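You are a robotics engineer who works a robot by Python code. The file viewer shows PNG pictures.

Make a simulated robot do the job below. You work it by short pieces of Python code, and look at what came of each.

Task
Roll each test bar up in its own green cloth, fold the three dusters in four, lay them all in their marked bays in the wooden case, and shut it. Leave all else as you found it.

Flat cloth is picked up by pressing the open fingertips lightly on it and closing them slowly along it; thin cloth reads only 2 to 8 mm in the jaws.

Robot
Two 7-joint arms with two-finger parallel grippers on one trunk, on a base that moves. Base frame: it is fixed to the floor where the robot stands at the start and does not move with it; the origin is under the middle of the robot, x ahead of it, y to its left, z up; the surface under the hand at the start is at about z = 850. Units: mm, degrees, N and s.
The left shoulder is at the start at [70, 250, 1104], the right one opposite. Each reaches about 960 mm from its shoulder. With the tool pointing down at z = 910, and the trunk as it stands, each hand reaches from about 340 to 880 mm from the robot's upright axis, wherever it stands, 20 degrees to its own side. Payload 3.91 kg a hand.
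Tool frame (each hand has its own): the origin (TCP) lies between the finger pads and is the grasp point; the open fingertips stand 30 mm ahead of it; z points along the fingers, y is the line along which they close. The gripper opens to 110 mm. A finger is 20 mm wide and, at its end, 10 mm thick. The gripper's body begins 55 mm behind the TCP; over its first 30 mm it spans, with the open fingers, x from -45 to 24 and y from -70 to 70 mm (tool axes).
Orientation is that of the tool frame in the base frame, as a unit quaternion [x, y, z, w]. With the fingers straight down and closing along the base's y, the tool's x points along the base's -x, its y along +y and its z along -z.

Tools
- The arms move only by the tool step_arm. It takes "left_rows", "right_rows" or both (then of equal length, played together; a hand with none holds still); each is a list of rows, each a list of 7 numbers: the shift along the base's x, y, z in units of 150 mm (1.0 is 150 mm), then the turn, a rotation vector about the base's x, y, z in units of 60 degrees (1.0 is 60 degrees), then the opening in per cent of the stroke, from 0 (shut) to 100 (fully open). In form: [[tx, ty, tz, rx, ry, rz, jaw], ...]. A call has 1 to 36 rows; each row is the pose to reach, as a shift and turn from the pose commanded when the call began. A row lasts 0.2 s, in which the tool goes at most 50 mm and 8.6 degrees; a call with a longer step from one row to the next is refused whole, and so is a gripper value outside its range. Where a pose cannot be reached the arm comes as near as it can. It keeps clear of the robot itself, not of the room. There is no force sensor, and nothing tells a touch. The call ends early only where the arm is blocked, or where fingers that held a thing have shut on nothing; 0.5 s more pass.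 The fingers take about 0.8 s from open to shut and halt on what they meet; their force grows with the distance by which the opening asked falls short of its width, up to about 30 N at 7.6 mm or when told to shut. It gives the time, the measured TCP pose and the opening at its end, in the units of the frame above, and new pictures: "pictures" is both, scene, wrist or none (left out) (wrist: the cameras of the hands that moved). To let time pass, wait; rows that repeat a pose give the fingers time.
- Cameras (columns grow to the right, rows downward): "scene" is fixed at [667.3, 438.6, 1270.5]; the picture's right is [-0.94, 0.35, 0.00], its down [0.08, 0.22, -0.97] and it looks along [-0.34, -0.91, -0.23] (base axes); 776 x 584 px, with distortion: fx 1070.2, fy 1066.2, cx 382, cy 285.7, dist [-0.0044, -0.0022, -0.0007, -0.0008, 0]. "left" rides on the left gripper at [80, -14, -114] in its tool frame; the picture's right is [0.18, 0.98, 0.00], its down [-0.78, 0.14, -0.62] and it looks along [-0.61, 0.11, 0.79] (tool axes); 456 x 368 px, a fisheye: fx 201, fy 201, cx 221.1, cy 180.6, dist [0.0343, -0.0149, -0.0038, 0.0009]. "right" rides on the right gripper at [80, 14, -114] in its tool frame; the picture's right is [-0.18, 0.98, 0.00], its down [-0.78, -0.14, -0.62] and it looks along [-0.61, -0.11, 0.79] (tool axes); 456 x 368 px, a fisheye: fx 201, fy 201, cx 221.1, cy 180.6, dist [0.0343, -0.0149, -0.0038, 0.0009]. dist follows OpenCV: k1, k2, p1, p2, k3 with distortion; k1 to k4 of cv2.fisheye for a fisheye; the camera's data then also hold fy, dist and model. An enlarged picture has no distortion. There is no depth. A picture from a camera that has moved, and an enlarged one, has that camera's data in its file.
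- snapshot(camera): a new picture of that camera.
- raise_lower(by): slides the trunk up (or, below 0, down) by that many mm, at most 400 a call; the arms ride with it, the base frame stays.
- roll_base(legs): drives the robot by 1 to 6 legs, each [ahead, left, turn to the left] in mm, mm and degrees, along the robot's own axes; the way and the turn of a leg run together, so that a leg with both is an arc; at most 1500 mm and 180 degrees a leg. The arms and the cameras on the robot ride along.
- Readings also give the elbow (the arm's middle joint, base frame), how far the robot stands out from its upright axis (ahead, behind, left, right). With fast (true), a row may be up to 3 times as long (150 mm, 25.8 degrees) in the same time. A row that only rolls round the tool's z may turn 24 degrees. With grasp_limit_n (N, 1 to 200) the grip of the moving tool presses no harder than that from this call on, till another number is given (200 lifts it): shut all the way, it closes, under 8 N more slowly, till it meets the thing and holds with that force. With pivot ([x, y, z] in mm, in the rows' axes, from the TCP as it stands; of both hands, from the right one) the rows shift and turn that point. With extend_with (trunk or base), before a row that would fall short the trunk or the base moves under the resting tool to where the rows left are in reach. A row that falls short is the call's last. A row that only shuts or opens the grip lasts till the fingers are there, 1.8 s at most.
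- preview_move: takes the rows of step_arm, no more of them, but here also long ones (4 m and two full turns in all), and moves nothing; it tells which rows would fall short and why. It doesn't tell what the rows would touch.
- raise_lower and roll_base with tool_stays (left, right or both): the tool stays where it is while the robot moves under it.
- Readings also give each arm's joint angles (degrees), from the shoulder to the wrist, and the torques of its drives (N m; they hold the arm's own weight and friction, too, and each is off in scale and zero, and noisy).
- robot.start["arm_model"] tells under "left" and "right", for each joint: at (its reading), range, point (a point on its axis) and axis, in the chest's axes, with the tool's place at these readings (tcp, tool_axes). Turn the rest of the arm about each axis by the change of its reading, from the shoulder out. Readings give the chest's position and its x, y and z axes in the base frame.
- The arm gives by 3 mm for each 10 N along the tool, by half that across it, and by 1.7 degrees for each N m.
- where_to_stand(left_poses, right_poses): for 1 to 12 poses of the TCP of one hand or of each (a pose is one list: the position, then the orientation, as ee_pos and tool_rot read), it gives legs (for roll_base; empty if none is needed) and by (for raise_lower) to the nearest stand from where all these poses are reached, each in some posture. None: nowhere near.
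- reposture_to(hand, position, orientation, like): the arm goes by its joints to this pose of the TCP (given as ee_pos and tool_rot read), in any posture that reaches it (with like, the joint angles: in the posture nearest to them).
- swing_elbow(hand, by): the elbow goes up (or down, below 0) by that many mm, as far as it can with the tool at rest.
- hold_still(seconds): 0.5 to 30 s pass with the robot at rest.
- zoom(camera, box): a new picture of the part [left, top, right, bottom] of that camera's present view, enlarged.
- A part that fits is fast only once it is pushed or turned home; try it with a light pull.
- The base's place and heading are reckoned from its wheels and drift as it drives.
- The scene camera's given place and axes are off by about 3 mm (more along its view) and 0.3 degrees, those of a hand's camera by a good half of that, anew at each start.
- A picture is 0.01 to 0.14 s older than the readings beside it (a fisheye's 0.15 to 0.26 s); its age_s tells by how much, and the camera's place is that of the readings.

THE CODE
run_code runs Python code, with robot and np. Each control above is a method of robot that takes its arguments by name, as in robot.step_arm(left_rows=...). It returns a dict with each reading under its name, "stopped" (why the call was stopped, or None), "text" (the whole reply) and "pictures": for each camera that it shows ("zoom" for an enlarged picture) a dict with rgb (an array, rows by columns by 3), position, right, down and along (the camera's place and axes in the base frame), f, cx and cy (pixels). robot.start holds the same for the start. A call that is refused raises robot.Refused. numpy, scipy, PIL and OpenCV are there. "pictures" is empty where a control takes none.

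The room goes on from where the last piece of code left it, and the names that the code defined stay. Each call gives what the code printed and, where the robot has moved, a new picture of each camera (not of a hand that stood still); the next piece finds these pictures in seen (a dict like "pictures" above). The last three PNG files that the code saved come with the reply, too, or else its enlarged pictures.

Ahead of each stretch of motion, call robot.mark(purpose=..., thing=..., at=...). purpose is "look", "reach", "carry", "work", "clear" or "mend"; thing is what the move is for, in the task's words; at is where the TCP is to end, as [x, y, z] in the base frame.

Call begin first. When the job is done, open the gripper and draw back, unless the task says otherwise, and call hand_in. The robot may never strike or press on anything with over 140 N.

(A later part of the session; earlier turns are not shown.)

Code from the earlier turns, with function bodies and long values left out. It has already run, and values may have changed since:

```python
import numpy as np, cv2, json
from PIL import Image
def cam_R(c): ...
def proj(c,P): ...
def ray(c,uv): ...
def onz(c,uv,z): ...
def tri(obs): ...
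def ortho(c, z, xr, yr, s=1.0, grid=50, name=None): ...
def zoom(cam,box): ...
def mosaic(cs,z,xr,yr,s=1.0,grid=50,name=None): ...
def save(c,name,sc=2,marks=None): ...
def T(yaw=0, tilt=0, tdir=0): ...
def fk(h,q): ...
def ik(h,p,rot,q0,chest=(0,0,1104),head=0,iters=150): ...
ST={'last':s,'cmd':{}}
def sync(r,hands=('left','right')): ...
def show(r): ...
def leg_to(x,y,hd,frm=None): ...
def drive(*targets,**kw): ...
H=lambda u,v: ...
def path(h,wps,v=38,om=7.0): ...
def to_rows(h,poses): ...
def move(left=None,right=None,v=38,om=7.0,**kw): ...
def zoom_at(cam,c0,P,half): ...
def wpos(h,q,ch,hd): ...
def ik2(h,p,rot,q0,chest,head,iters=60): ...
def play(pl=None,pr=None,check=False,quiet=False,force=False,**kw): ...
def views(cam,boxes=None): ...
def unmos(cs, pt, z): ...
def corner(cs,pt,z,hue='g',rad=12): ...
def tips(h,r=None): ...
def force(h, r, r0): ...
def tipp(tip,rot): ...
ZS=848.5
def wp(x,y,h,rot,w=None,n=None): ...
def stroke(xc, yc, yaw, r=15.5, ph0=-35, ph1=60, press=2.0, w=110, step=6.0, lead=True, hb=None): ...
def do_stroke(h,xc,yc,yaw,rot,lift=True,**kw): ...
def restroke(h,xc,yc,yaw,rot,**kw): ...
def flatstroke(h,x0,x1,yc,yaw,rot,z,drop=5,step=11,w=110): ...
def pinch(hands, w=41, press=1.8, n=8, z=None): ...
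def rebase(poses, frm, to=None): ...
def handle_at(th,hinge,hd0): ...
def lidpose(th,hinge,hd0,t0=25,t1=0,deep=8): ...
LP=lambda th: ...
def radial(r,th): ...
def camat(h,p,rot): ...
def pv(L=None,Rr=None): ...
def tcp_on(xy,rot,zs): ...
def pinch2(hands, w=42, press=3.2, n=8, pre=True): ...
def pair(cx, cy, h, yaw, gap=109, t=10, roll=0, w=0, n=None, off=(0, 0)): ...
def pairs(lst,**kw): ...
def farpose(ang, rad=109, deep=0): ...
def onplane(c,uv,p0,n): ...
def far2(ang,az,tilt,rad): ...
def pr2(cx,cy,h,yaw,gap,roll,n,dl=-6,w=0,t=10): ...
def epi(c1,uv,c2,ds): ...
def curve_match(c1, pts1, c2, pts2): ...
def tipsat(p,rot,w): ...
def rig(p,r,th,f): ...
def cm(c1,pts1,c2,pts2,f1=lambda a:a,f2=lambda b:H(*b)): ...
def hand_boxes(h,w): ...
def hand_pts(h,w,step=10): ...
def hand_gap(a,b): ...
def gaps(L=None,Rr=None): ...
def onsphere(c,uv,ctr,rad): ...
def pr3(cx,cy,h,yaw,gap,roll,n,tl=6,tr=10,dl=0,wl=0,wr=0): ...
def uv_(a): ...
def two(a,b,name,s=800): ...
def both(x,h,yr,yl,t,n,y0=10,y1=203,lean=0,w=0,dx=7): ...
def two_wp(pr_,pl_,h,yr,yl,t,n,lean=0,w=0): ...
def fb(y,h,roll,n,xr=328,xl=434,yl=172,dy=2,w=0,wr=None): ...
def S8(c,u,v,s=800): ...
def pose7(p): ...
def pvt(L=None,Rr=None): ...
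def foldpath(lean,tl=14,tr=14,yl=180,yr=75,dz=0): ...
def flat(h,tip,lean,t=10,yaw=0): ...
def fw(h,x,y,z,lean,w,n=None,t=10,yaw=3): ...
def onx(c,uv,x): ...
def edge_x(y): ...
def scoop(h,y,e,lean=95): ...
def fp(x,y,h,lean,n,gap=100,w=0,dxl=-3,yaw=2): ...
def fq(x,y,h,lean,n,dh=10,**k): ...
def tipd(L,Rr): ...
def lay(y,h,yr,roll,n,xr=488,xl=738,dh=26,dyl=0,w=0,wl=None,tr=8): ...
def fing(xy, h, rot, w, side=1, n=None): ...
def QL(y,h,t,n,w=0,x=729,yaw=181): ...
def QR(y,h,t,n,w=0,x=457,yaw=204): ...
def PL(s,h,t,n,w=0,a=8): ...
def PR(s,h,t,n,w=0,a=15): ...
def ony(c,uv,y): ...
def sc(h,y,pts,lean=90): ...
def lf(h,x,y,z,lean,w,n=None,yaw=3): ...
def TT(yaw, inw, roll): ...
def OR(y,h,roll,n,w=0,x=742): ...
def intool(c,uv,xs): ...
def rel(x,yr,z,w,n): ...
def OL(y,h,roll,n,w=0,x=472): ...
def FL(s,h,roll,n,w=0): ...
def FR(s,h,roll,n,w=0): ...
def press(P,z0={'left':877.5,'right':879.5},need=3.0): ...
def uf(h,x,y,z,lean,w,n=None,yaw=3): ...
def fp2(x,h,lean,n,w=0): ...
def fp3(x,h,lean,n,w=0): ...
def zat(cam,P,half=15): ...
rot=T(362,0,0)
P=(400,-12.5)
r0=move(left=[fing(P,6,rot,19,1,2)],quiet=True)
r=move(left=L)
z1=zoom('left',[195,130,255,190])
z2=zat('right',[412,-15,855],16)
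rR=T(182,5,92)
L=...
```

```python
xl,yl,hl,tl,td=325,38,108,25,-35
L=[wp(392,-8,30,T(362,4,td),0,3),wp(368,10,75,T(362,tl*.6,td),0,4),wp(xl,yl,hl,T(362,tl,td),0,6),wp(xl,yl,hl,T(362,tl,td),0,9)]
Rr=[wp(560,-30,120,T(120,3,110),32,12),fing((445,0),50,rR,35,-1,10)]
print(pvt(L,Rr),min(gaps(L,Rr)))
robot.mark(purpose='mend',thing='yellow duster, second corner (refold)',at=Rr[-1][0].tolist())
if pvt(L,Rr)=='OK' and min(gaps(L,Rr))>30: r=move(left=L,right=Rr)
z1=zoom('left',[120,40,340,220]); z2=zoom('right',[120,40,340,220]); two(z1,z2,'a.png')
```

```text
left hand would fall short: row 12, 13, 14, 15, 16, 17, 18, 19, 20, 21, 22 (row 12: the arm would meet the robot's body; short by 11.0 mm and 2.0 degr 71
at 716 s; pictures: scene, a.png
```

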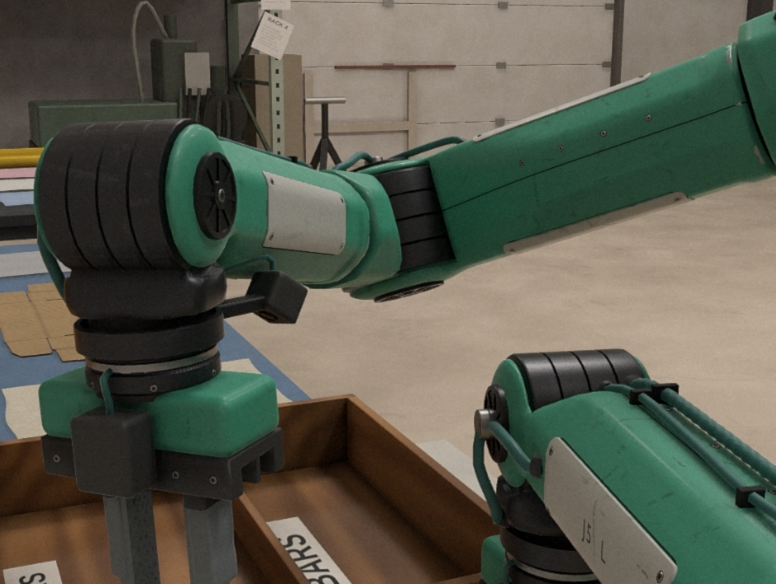

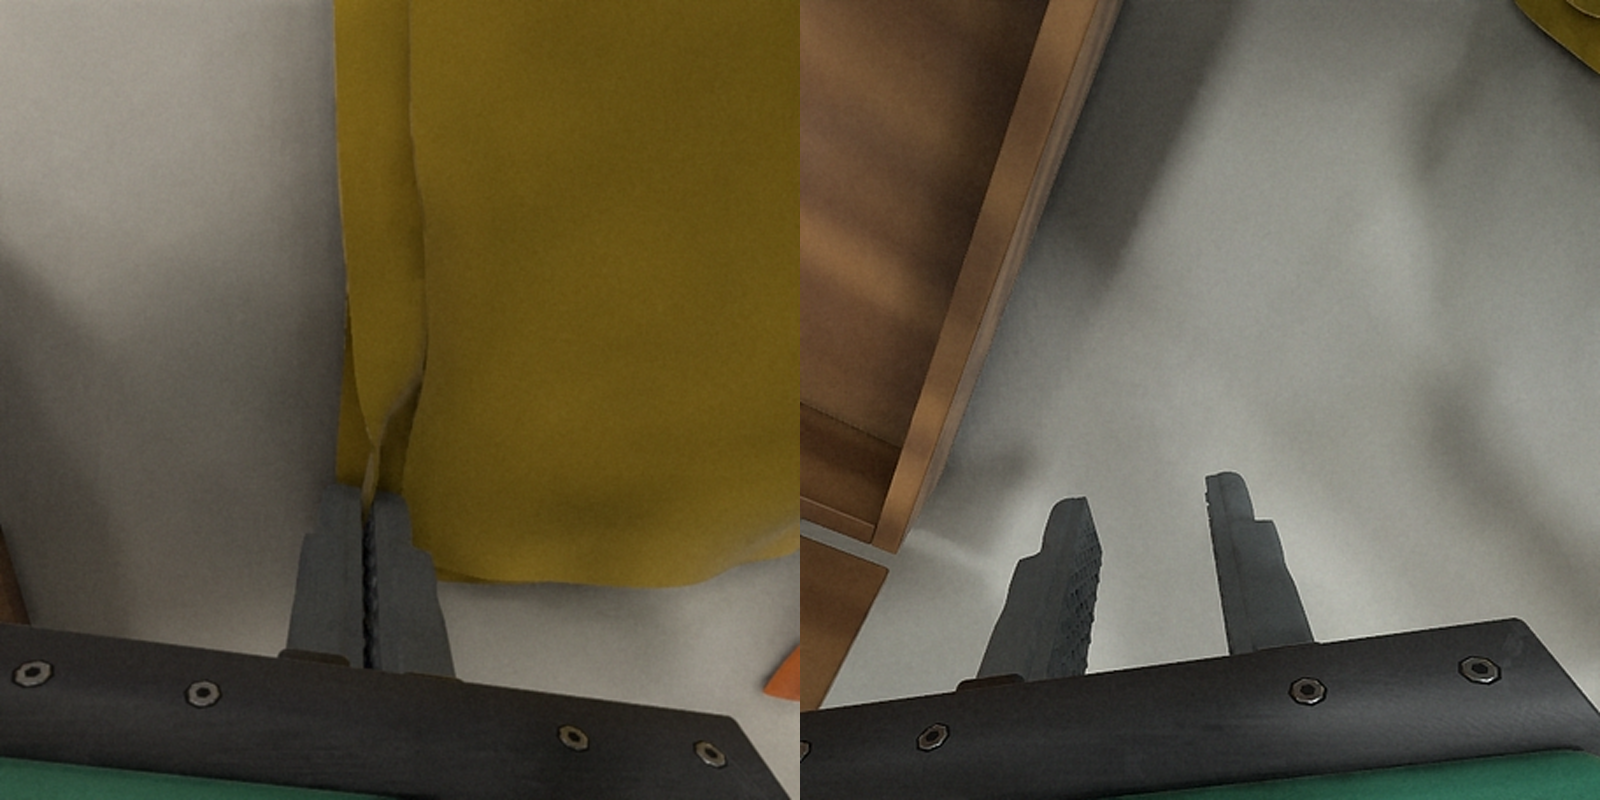

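```python
xl,yl,hl,tl,td=345,45,102,25,-48
L=[wp(392,-8,30,T(362,4,td),0,3),wp(370,10,75,T(362,tl*.6,td),0,4),wp(xl,yl,hl,T(362,tl,td),0,6),wp(xl,yl,hl,T(362,tl,td),0,9)]
Rr=[wp(560,-30,120,T(120,3,110),32,12),fing((445,0),50,rR,35,-1,10)]
print(pvt(L,Rr),min(gaps(L,Rr)))
if pvt(L,Rr)=='OK' and min(gaps(L,Rr))>30: r=move(left=L,right=Rr)
z1=zoom('left',[120,40,340,220]); z2=zoom('right',[120,40,340,220]); two(z1,z2,'a.png')
```

```text
OK 57
t 720.6 stopped None base [27.1, 168.6, 1.8] chest z 1264.4
  left [337.1, 54.7, 976.7] err [ 0.6  0.3 -1. ] rot err 0.2 w 1.9 q [66, 4, -96, 128, 43, -91, 121] elb [453, 438, 1101]
  right [446.2, -20.5, 926.2] err [ 0.5 -0.5 -0.7] rot err 0.2 w 32.9 q [53, 54, -75, 129, 66, -86, -109] elb [320, -385, 1119]
at 721 s; pictures: scene, right, left, a.png
```

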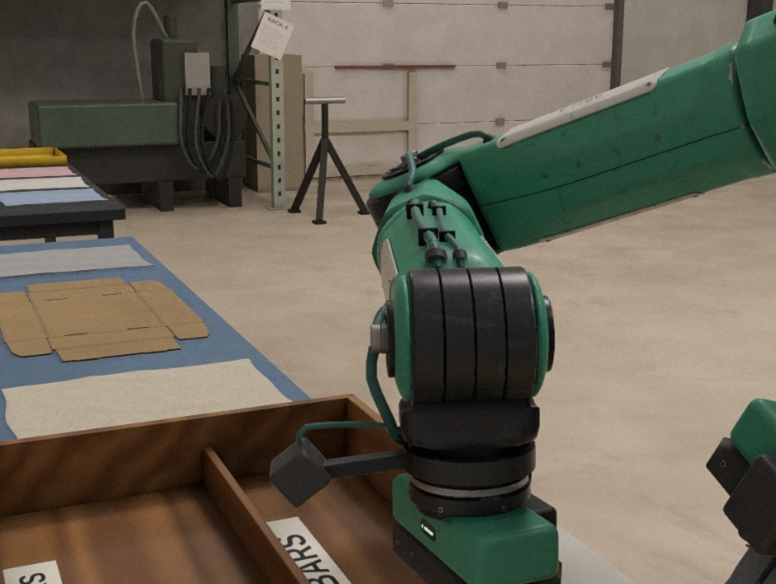

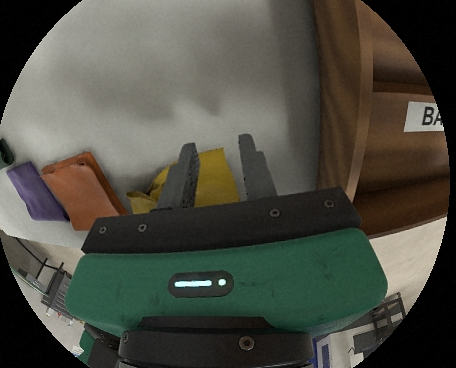

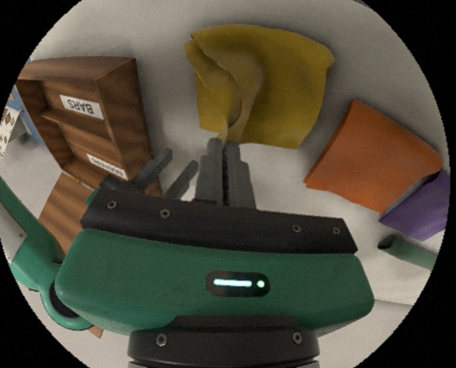

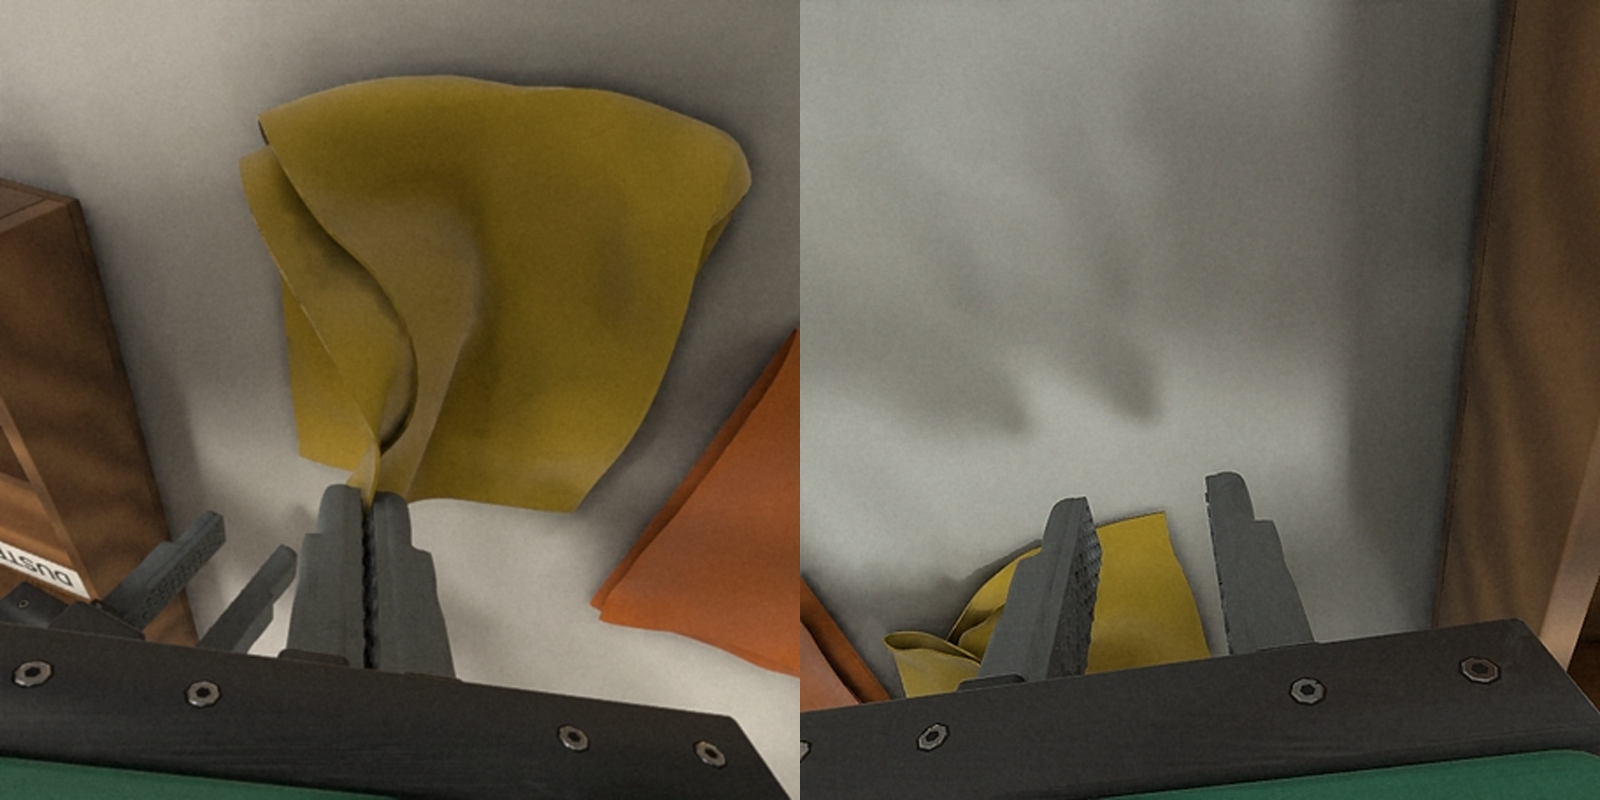

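```python
print(onz(z2,S8(z2,367,512),ZS+2), onz(z2,S8(z2,408,655),ZS+2), onz(z1,S8(z1,300,456),ZS+2))
a=zoom('right',[120,130,250,220]); b=zoom('left',[175,30,245,150]); save(a,'a.png',2); save(b,'b.png',2)
```

```text
[[422.04744081 -15.95297127 850.5       ]] [[342.68318271 -25.16883838 850.5       ]] [[419.98176461 -15.04535413 850.5       ]]
at 721 s; pictures: a.png, b.png
```

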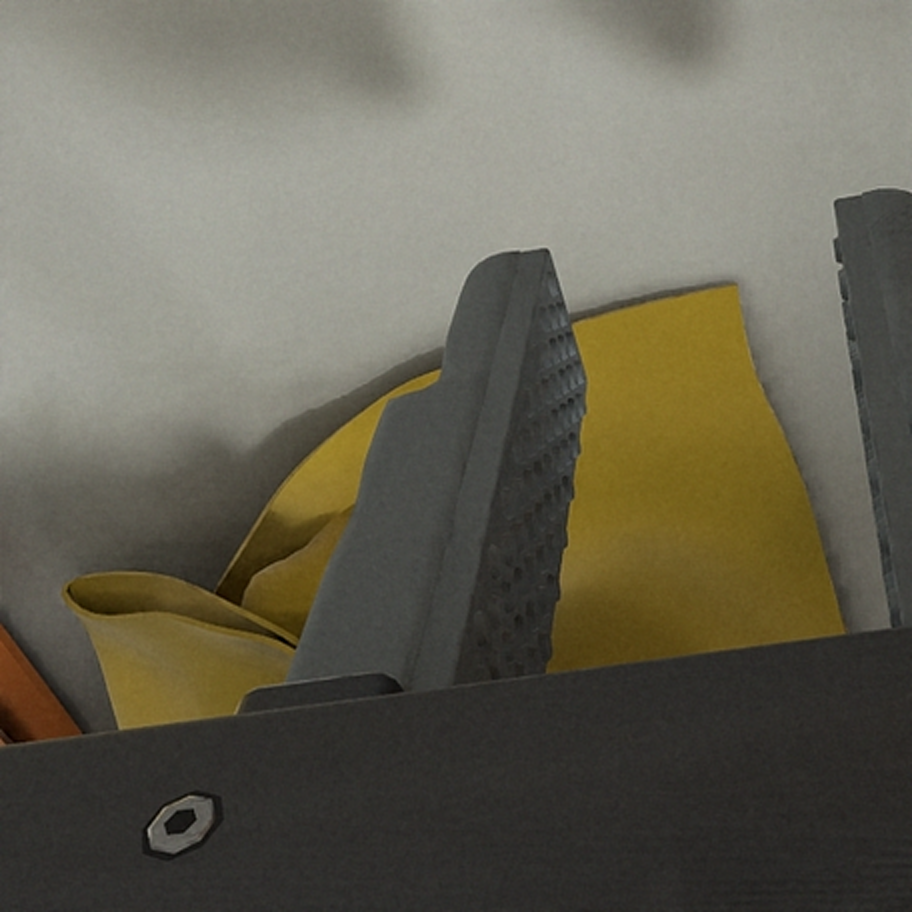

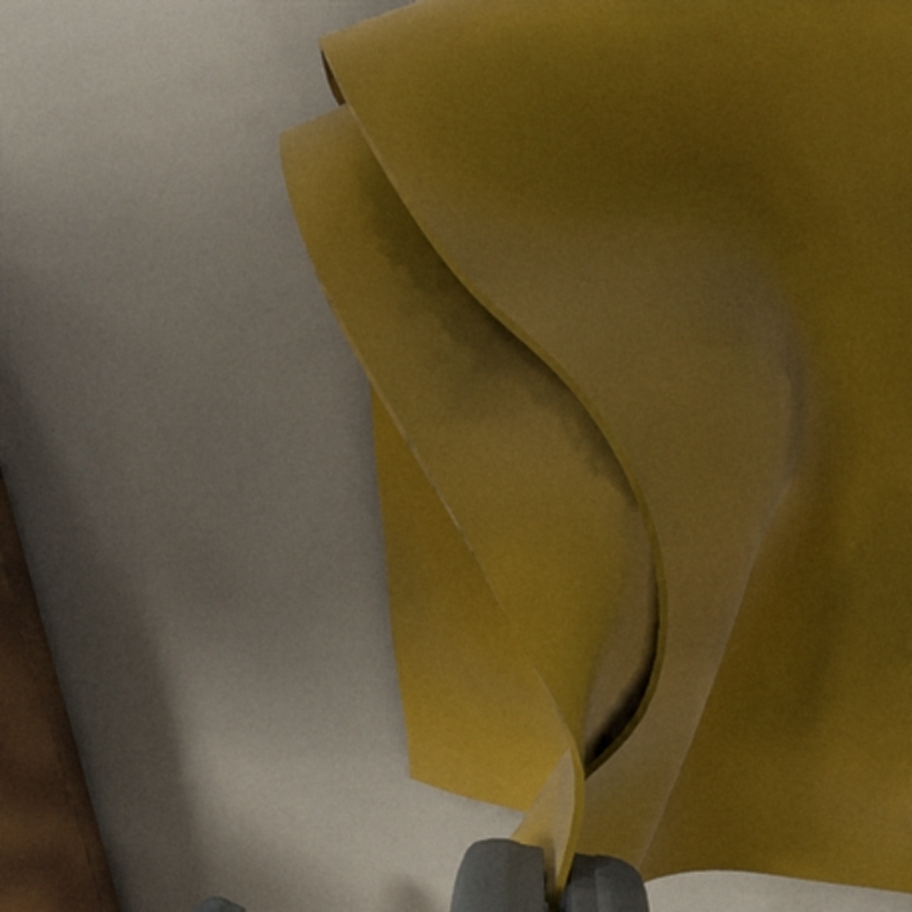

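```python
robot.mark(purpose='look',thing='yellow duster, lower layers',at=ST['cmd']['right'][0].tolist())
Rr=[(ST['cmd']['right'][0]+[0,0,0],None,95,3)]
print(min(gaps(None,Rr)))
r=move(right=Rr,quiet=True)
a=zoom('right',[120,130,250,220]); save(a,'a.png',2)
```

```text
57
at 722 s; pictures: scene, right, a.png
```

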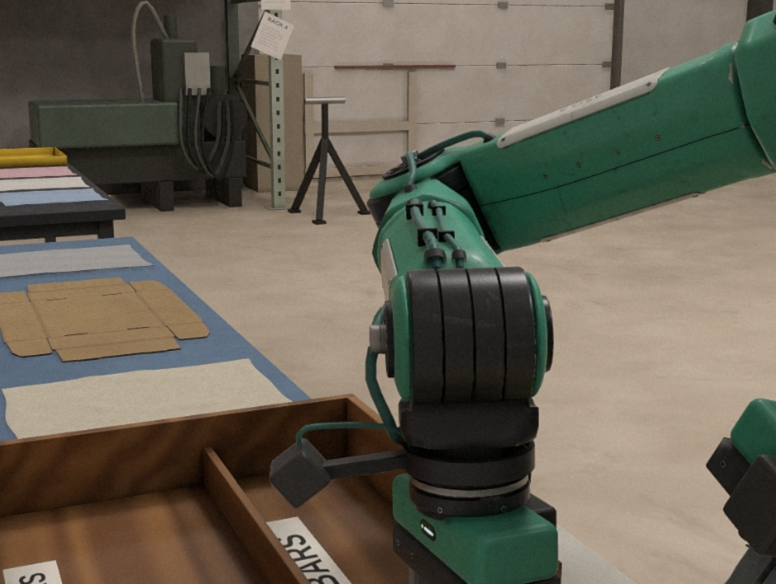

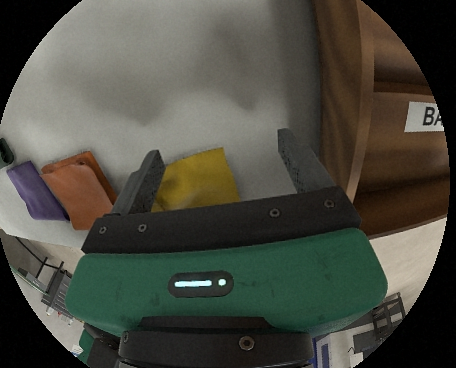

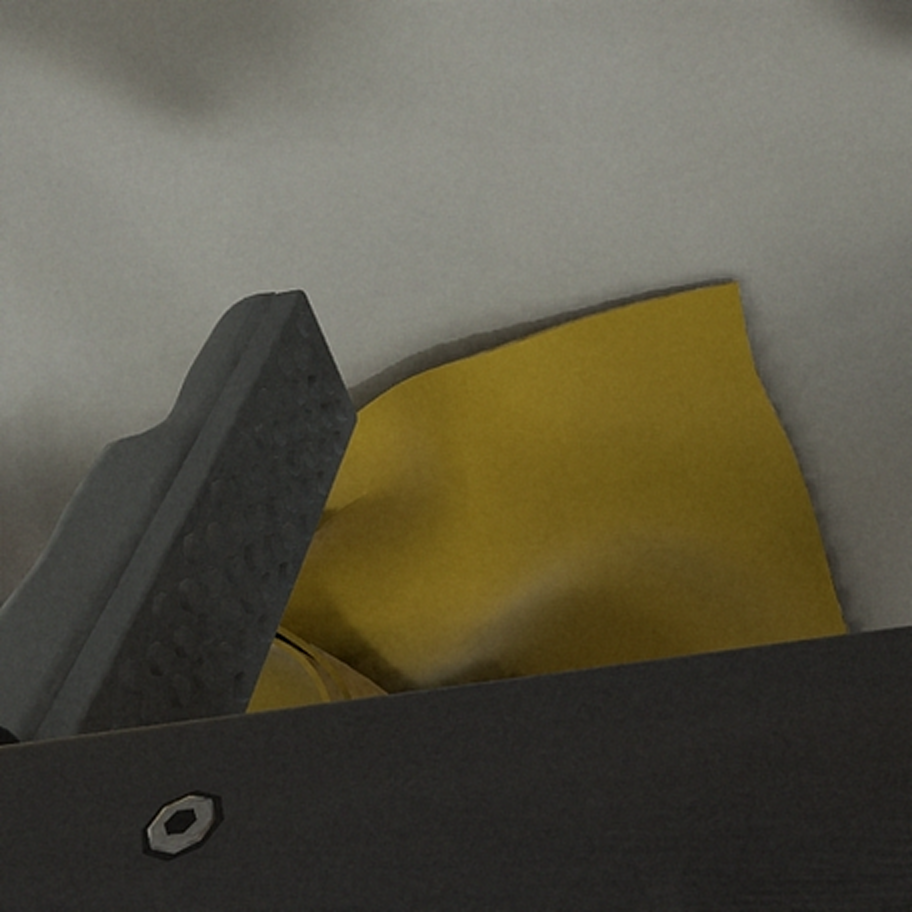

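```python
rR=T(182,2.5,92); P=(410,3)
robot.mark(purpose='mend',thing='yellow duster, second corner (refold)',at=fing(P,1,rR,0,-1)[0].tolist())
Rr=[fing((414,3),22,rR,34,-1,4),fing(P,7,rR,30,-1,2)]
print(pvt(None,Rr),min(gaps(None,Rr)))
r0=move(right=Rr,quiet=True)
for hh in (2.0,0.7,-0.6):
    r=move(right=[fing(P,hh,rR,30,-1,1)],quiet=True); F=force('right',r,r0); e=r['right_ee_pos'][2]-ST['cmd']['right'][0][2]
    print(hh,r['right_ee_pos'],round(e,1),F, r0['right_ee_pos'])
    if F[2]>4.0 or e>0.6: break
z1=zoom('left',[120,40,340,220]); z2=zoom('right',[165,100,285,198]); two(z1,z2,'a.png')
```

```text
OK 26
2.0 [410.3, -13.9, 881.0] 1.2 [-0.6  0.3  4. ] [411.1, -13.8, 884.5]
at 724 s; pictures: scene, right, a.png
```

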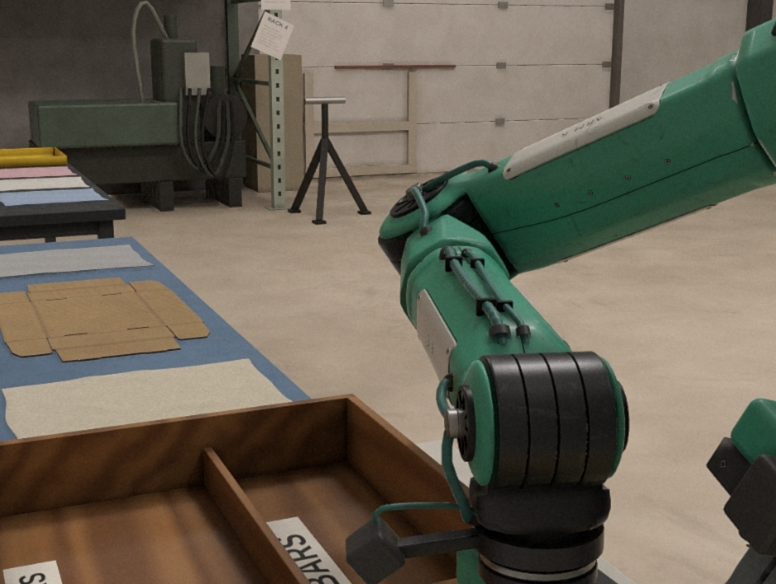

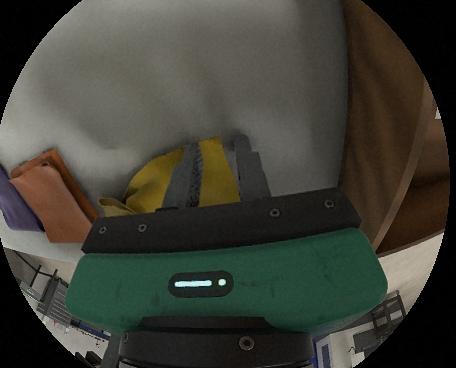

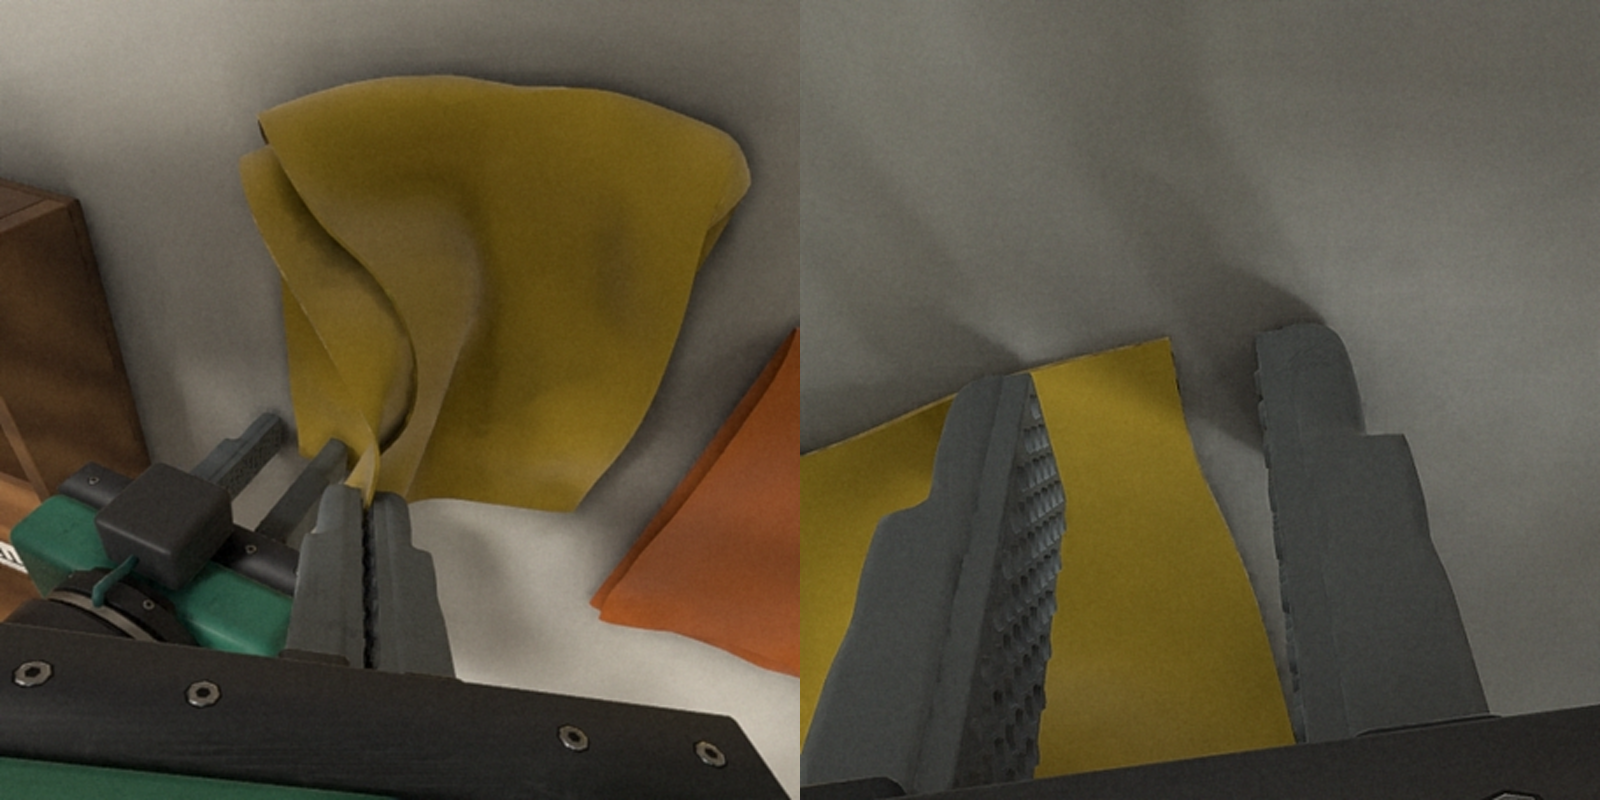

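```python
r=move(right=[fing(P,1.3,rR,23,-1,2),fing(P,1.3,rR,12,-1,3),fing(P,1.5,rR,0,-1,3)])
z1=zoom('left',[120,40,340,220]); z2=zoom('right',[165,100,285,198]); two(z1,z2,'a.png')
```

```text
t 726.2 stopped None base [27.1, 168.6, 1.8] chest z 1264.5
  left [336.8, 54.6, 976.9] err [ 0.3  0.2 -0.8] rot err 0.2 w 1.9 q [66, 4, -96, 128, 43, -91, 121] elb [453, 438, 1101]
  right [410.2, 0.8, 881.2] err [ 0.2 -0.9  1.2] rot err 0.2 w 2.1 q [48, 50, -80, 130, 57, -87, -103] elb [322, -367, 1088]
at 726 s; pictures: scene, right, a.png
```

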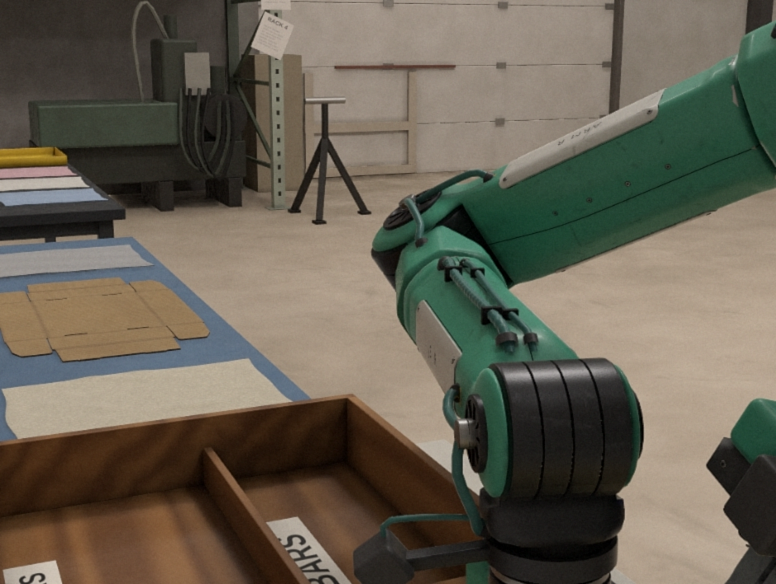

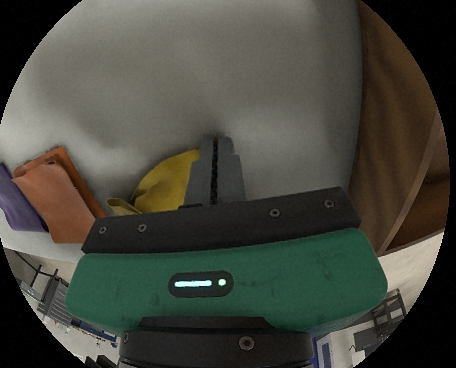

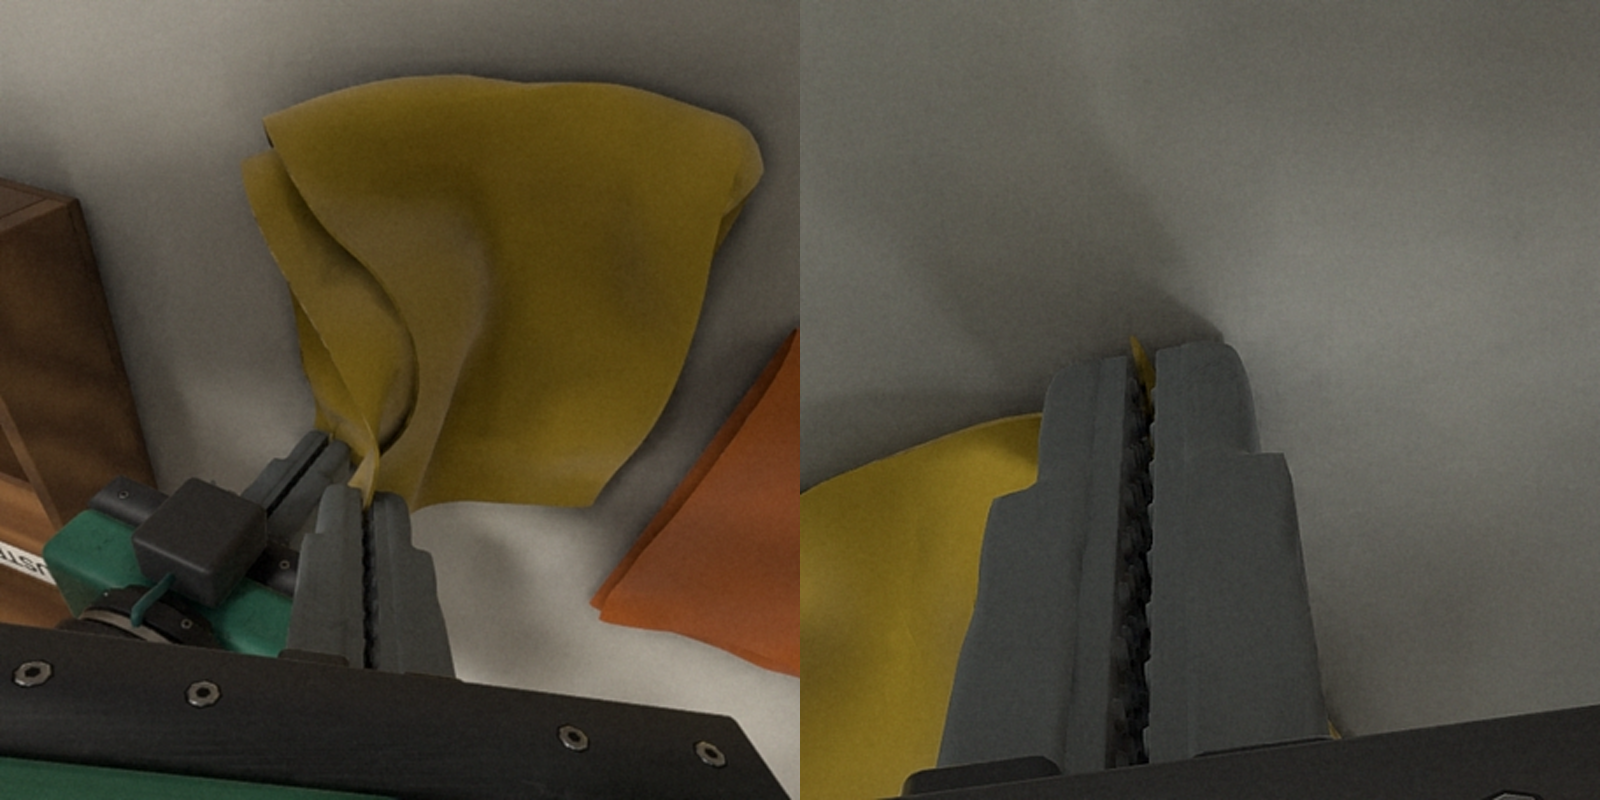

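```python
XR=734
L=[wp(352,48,135,T(362,22,-40),0,3),wp(378,60,205,T(361,16,-20),0,4),wp(425,90,295,TT(360,14,0),0,5),OL(150,325,0,4),OL(235,318,0,5)]
Rr=[wp(455,10,45,T(182,2,120),0,3),wp(560,45,175,TT(181,-3,0),0,4),wp(668,90,295,TT(180,-3,0),0,5),OR(150,325,0,4,x=XR),OR(235,318,0,5,x=XR)]
print(pvt(L,Rr),min(gaps(L,Rr)),tipd(L,Rr))
robot.mark(purpose='mend',thing='yellow duster (spread it to refold)',at=L[-1][0].tolist())
if pvt(L,Rr)=='OK' and min(gaps(L,Rr))>20: r=move(left=L,right=Rr,v=45)
z1=robot.snapshot(camera='left')['pictures']['left']; z2=robot.snapshot(camera='right')['pictures']['right']; two(z1,z2,'a.png')
```

```text
OK 20 [130, 135, 142, 149, 158, 171, 185, 199, 212, 224, 234, 243, 251, 257, 261, 262, 262, 262, 262, 262, 262]
at 726 s; pictures: scene, a.png
```

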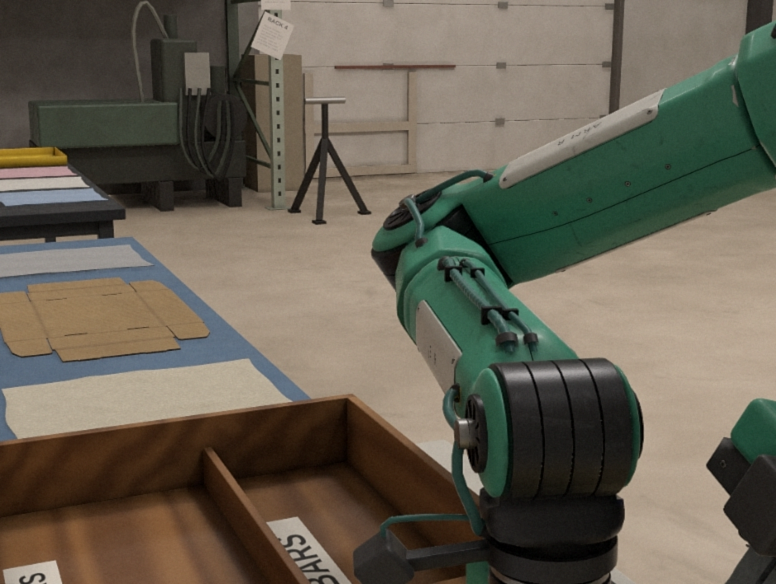

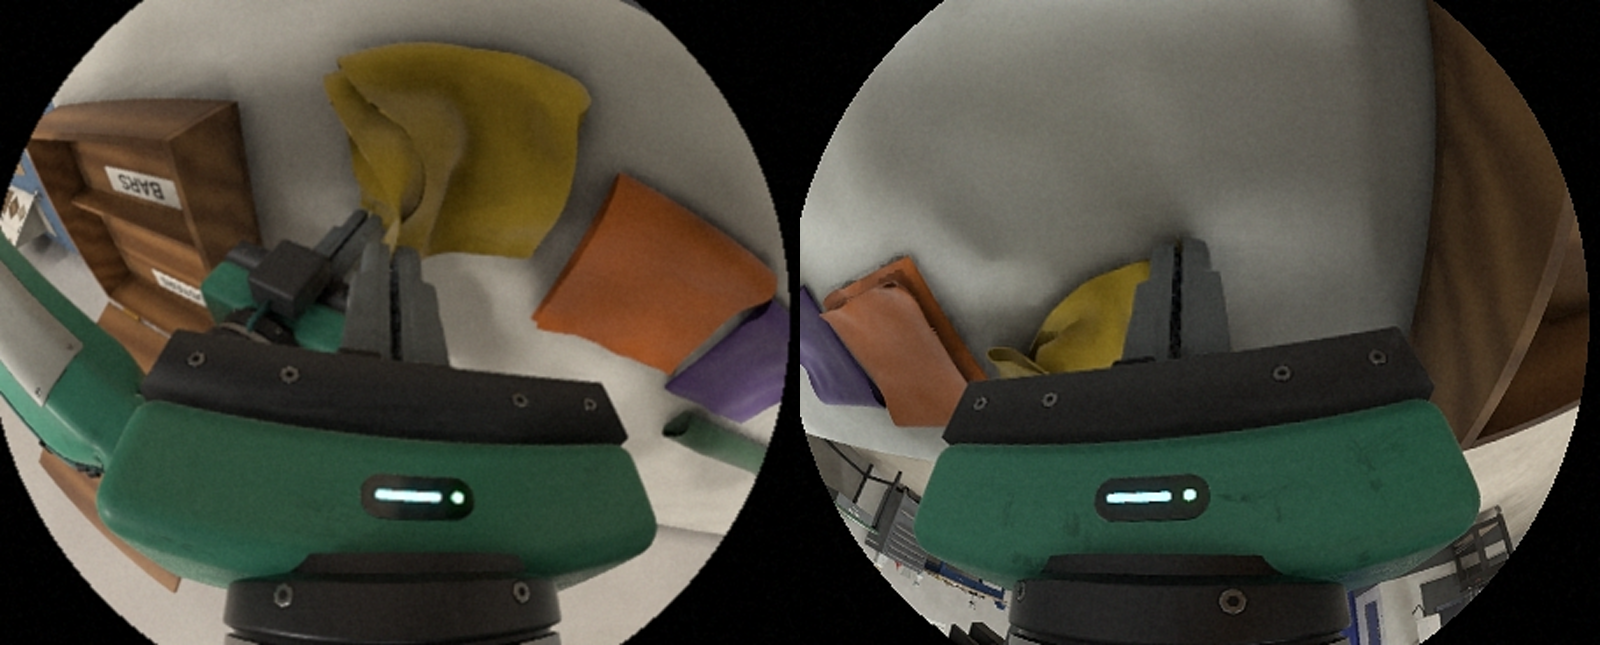

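```python
g=gaps(L,Rr); print(g)
if min(g[1:])>=20: r=move(left=L,right=Rr,v=45)
z1=robot.snapshot(camera='left')['pictures']['left']; z2=robot.snapshot(camera='right')['pictures']['right']; two(z1,z2,'a.png')
```

```text
[20, 28, 43, 61, 82, 100, 118, 132, 145, 157, 167, 176, 183, 189, 193, 195, 195, 195, 195, 195, 195]
t 730.7 stopped None base [27.1, 168.5, 1.8] chest z 1263.5
  left [466.6, 237.1, 1196.1] err [1.9 2.1 0.5] rot err 0.5 w 1.9 q [102, 28, -81, 125, 92, -97, 95] elb [436, 602, 1340]
  right [734.6, 238.0, 1196.8] err [-1.   3.   0.3] rot err 0.4 w 1.9 q [98, -1, -82, 48, 93, -103, -128] elb [500, -37, 1320]
at 731 s; pictures: scene, right, left, a.png
```

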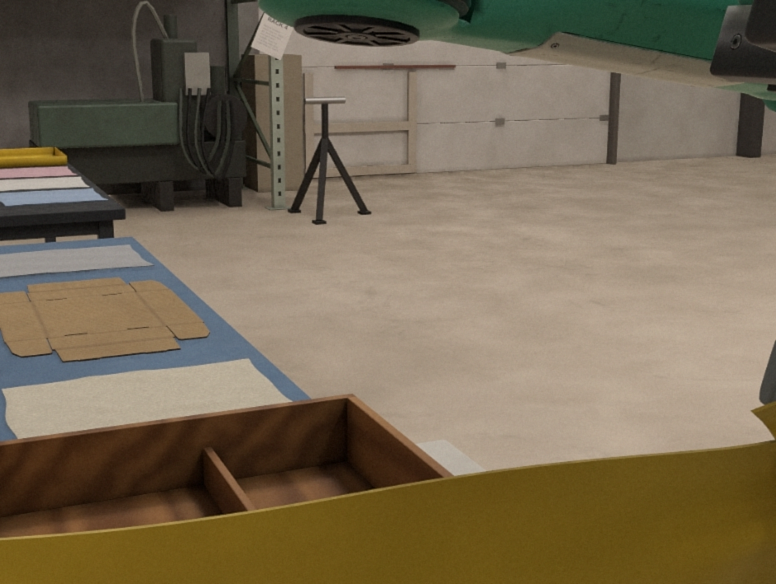

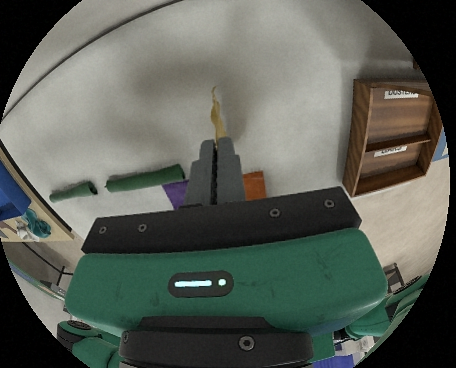

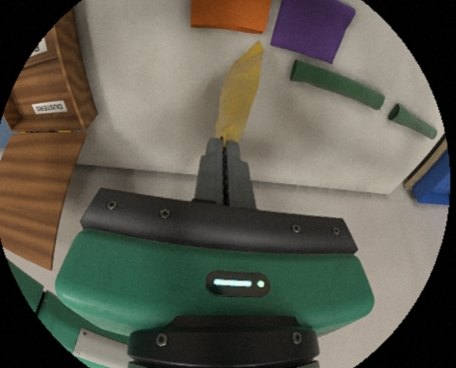

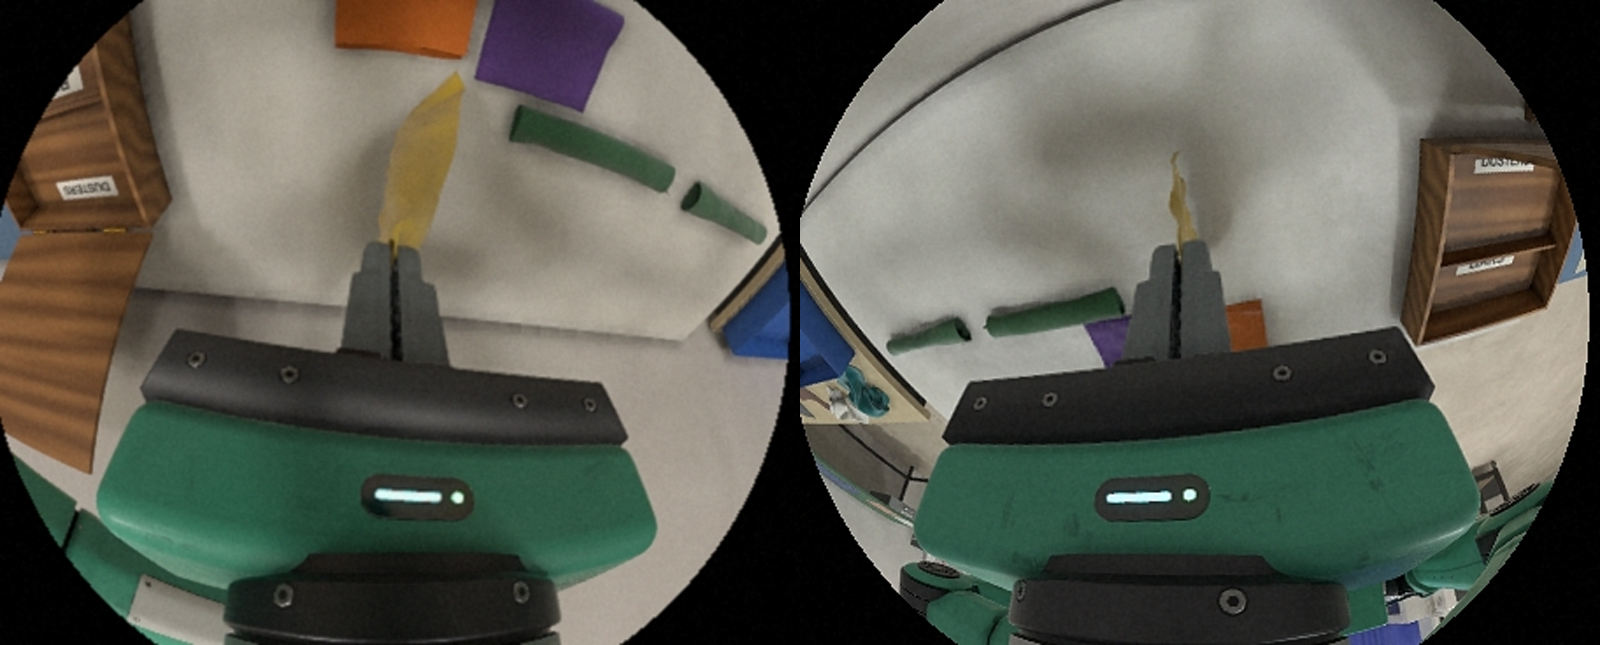

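```python
z1=zoom('left',[180,25,300,150]); z2=zoom('right',[180,72,250,145]); two(z1,z2,'a.png')
```

```text
at 733 s; pictures: a.png
```

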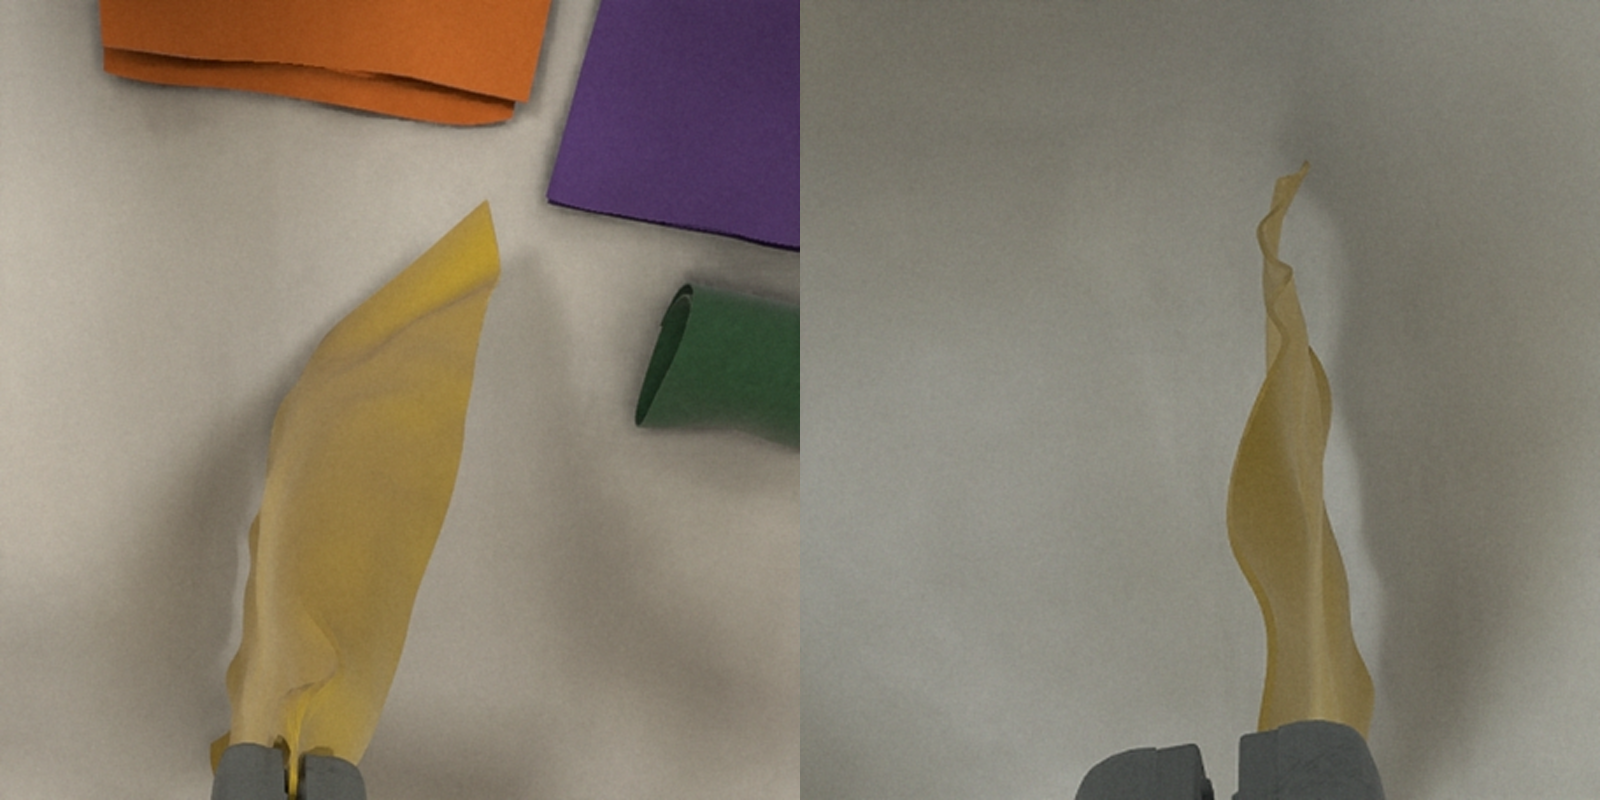

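```python
XR=738
pts=[(224,297,0,2),(190,272,0,2),(148,232,0,2),(98,182,-2,3),(50,132,-4,3),(14,96,-4,3)]
L=[OL(y,h,ro,n) for y,h,ro,n in pts]; Rr=[OR(y,h,ro,n,x=XR) for y,h,ro,n in pts]
print(pvt(L,Rr),min(gaps(L,Rr)))
robot.mark(purpose='work',thing='yellow duster (lay flat)',at=L[-1][0].tolist())
if pvt(L,Rr)=='OK' and min(gaps(L,Rr))>20: r=move(left=L,right=Rr,v=45)
z1=robot.snapshot(camera='left')['pictures']['left']; z2=robot.snapshot(camera='right')['pictures']['right']; two(z1,z2,'a.png')
bl=[[200,20,420,200],[300,40,430,170]]; br=[[30,40,250,200],[20,60,150,190]]
m1=mosaic(views('left',bl),ZS+2,(420,800),(-20,300),2.0,50,'b.png'); m2=mosaic(views('right',br),ZS+2,(420,800),(-20,300),2.0,50,'c.png')
Image.fromarray(np.hstack([np.array(Image.open('b.png')),np.array(Image.open('c.png'))])).save('b.png')
```

```text
OK 197
t 737.3 stopped None base [27.1, 168.6, 1.8] chest z 1264.2
  left [467.8, 12.9, 974.0] err [3.1 1.  0.5] rot err 0.4 w 1.9 q [84, -8, -101, 97, 70, -88, 105] elb [482, 360, 1223]
  right [739.6, 11.3, 973.9] err [ 0.  -0.6 -0.5] rot err 0.5 w 1.9 q [79, 29, -86, 70, 86, -85, -137] elb [466, -242, 1197]
at 737 s; pictures: scene, right, left, a.png, c.png, b.png
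```

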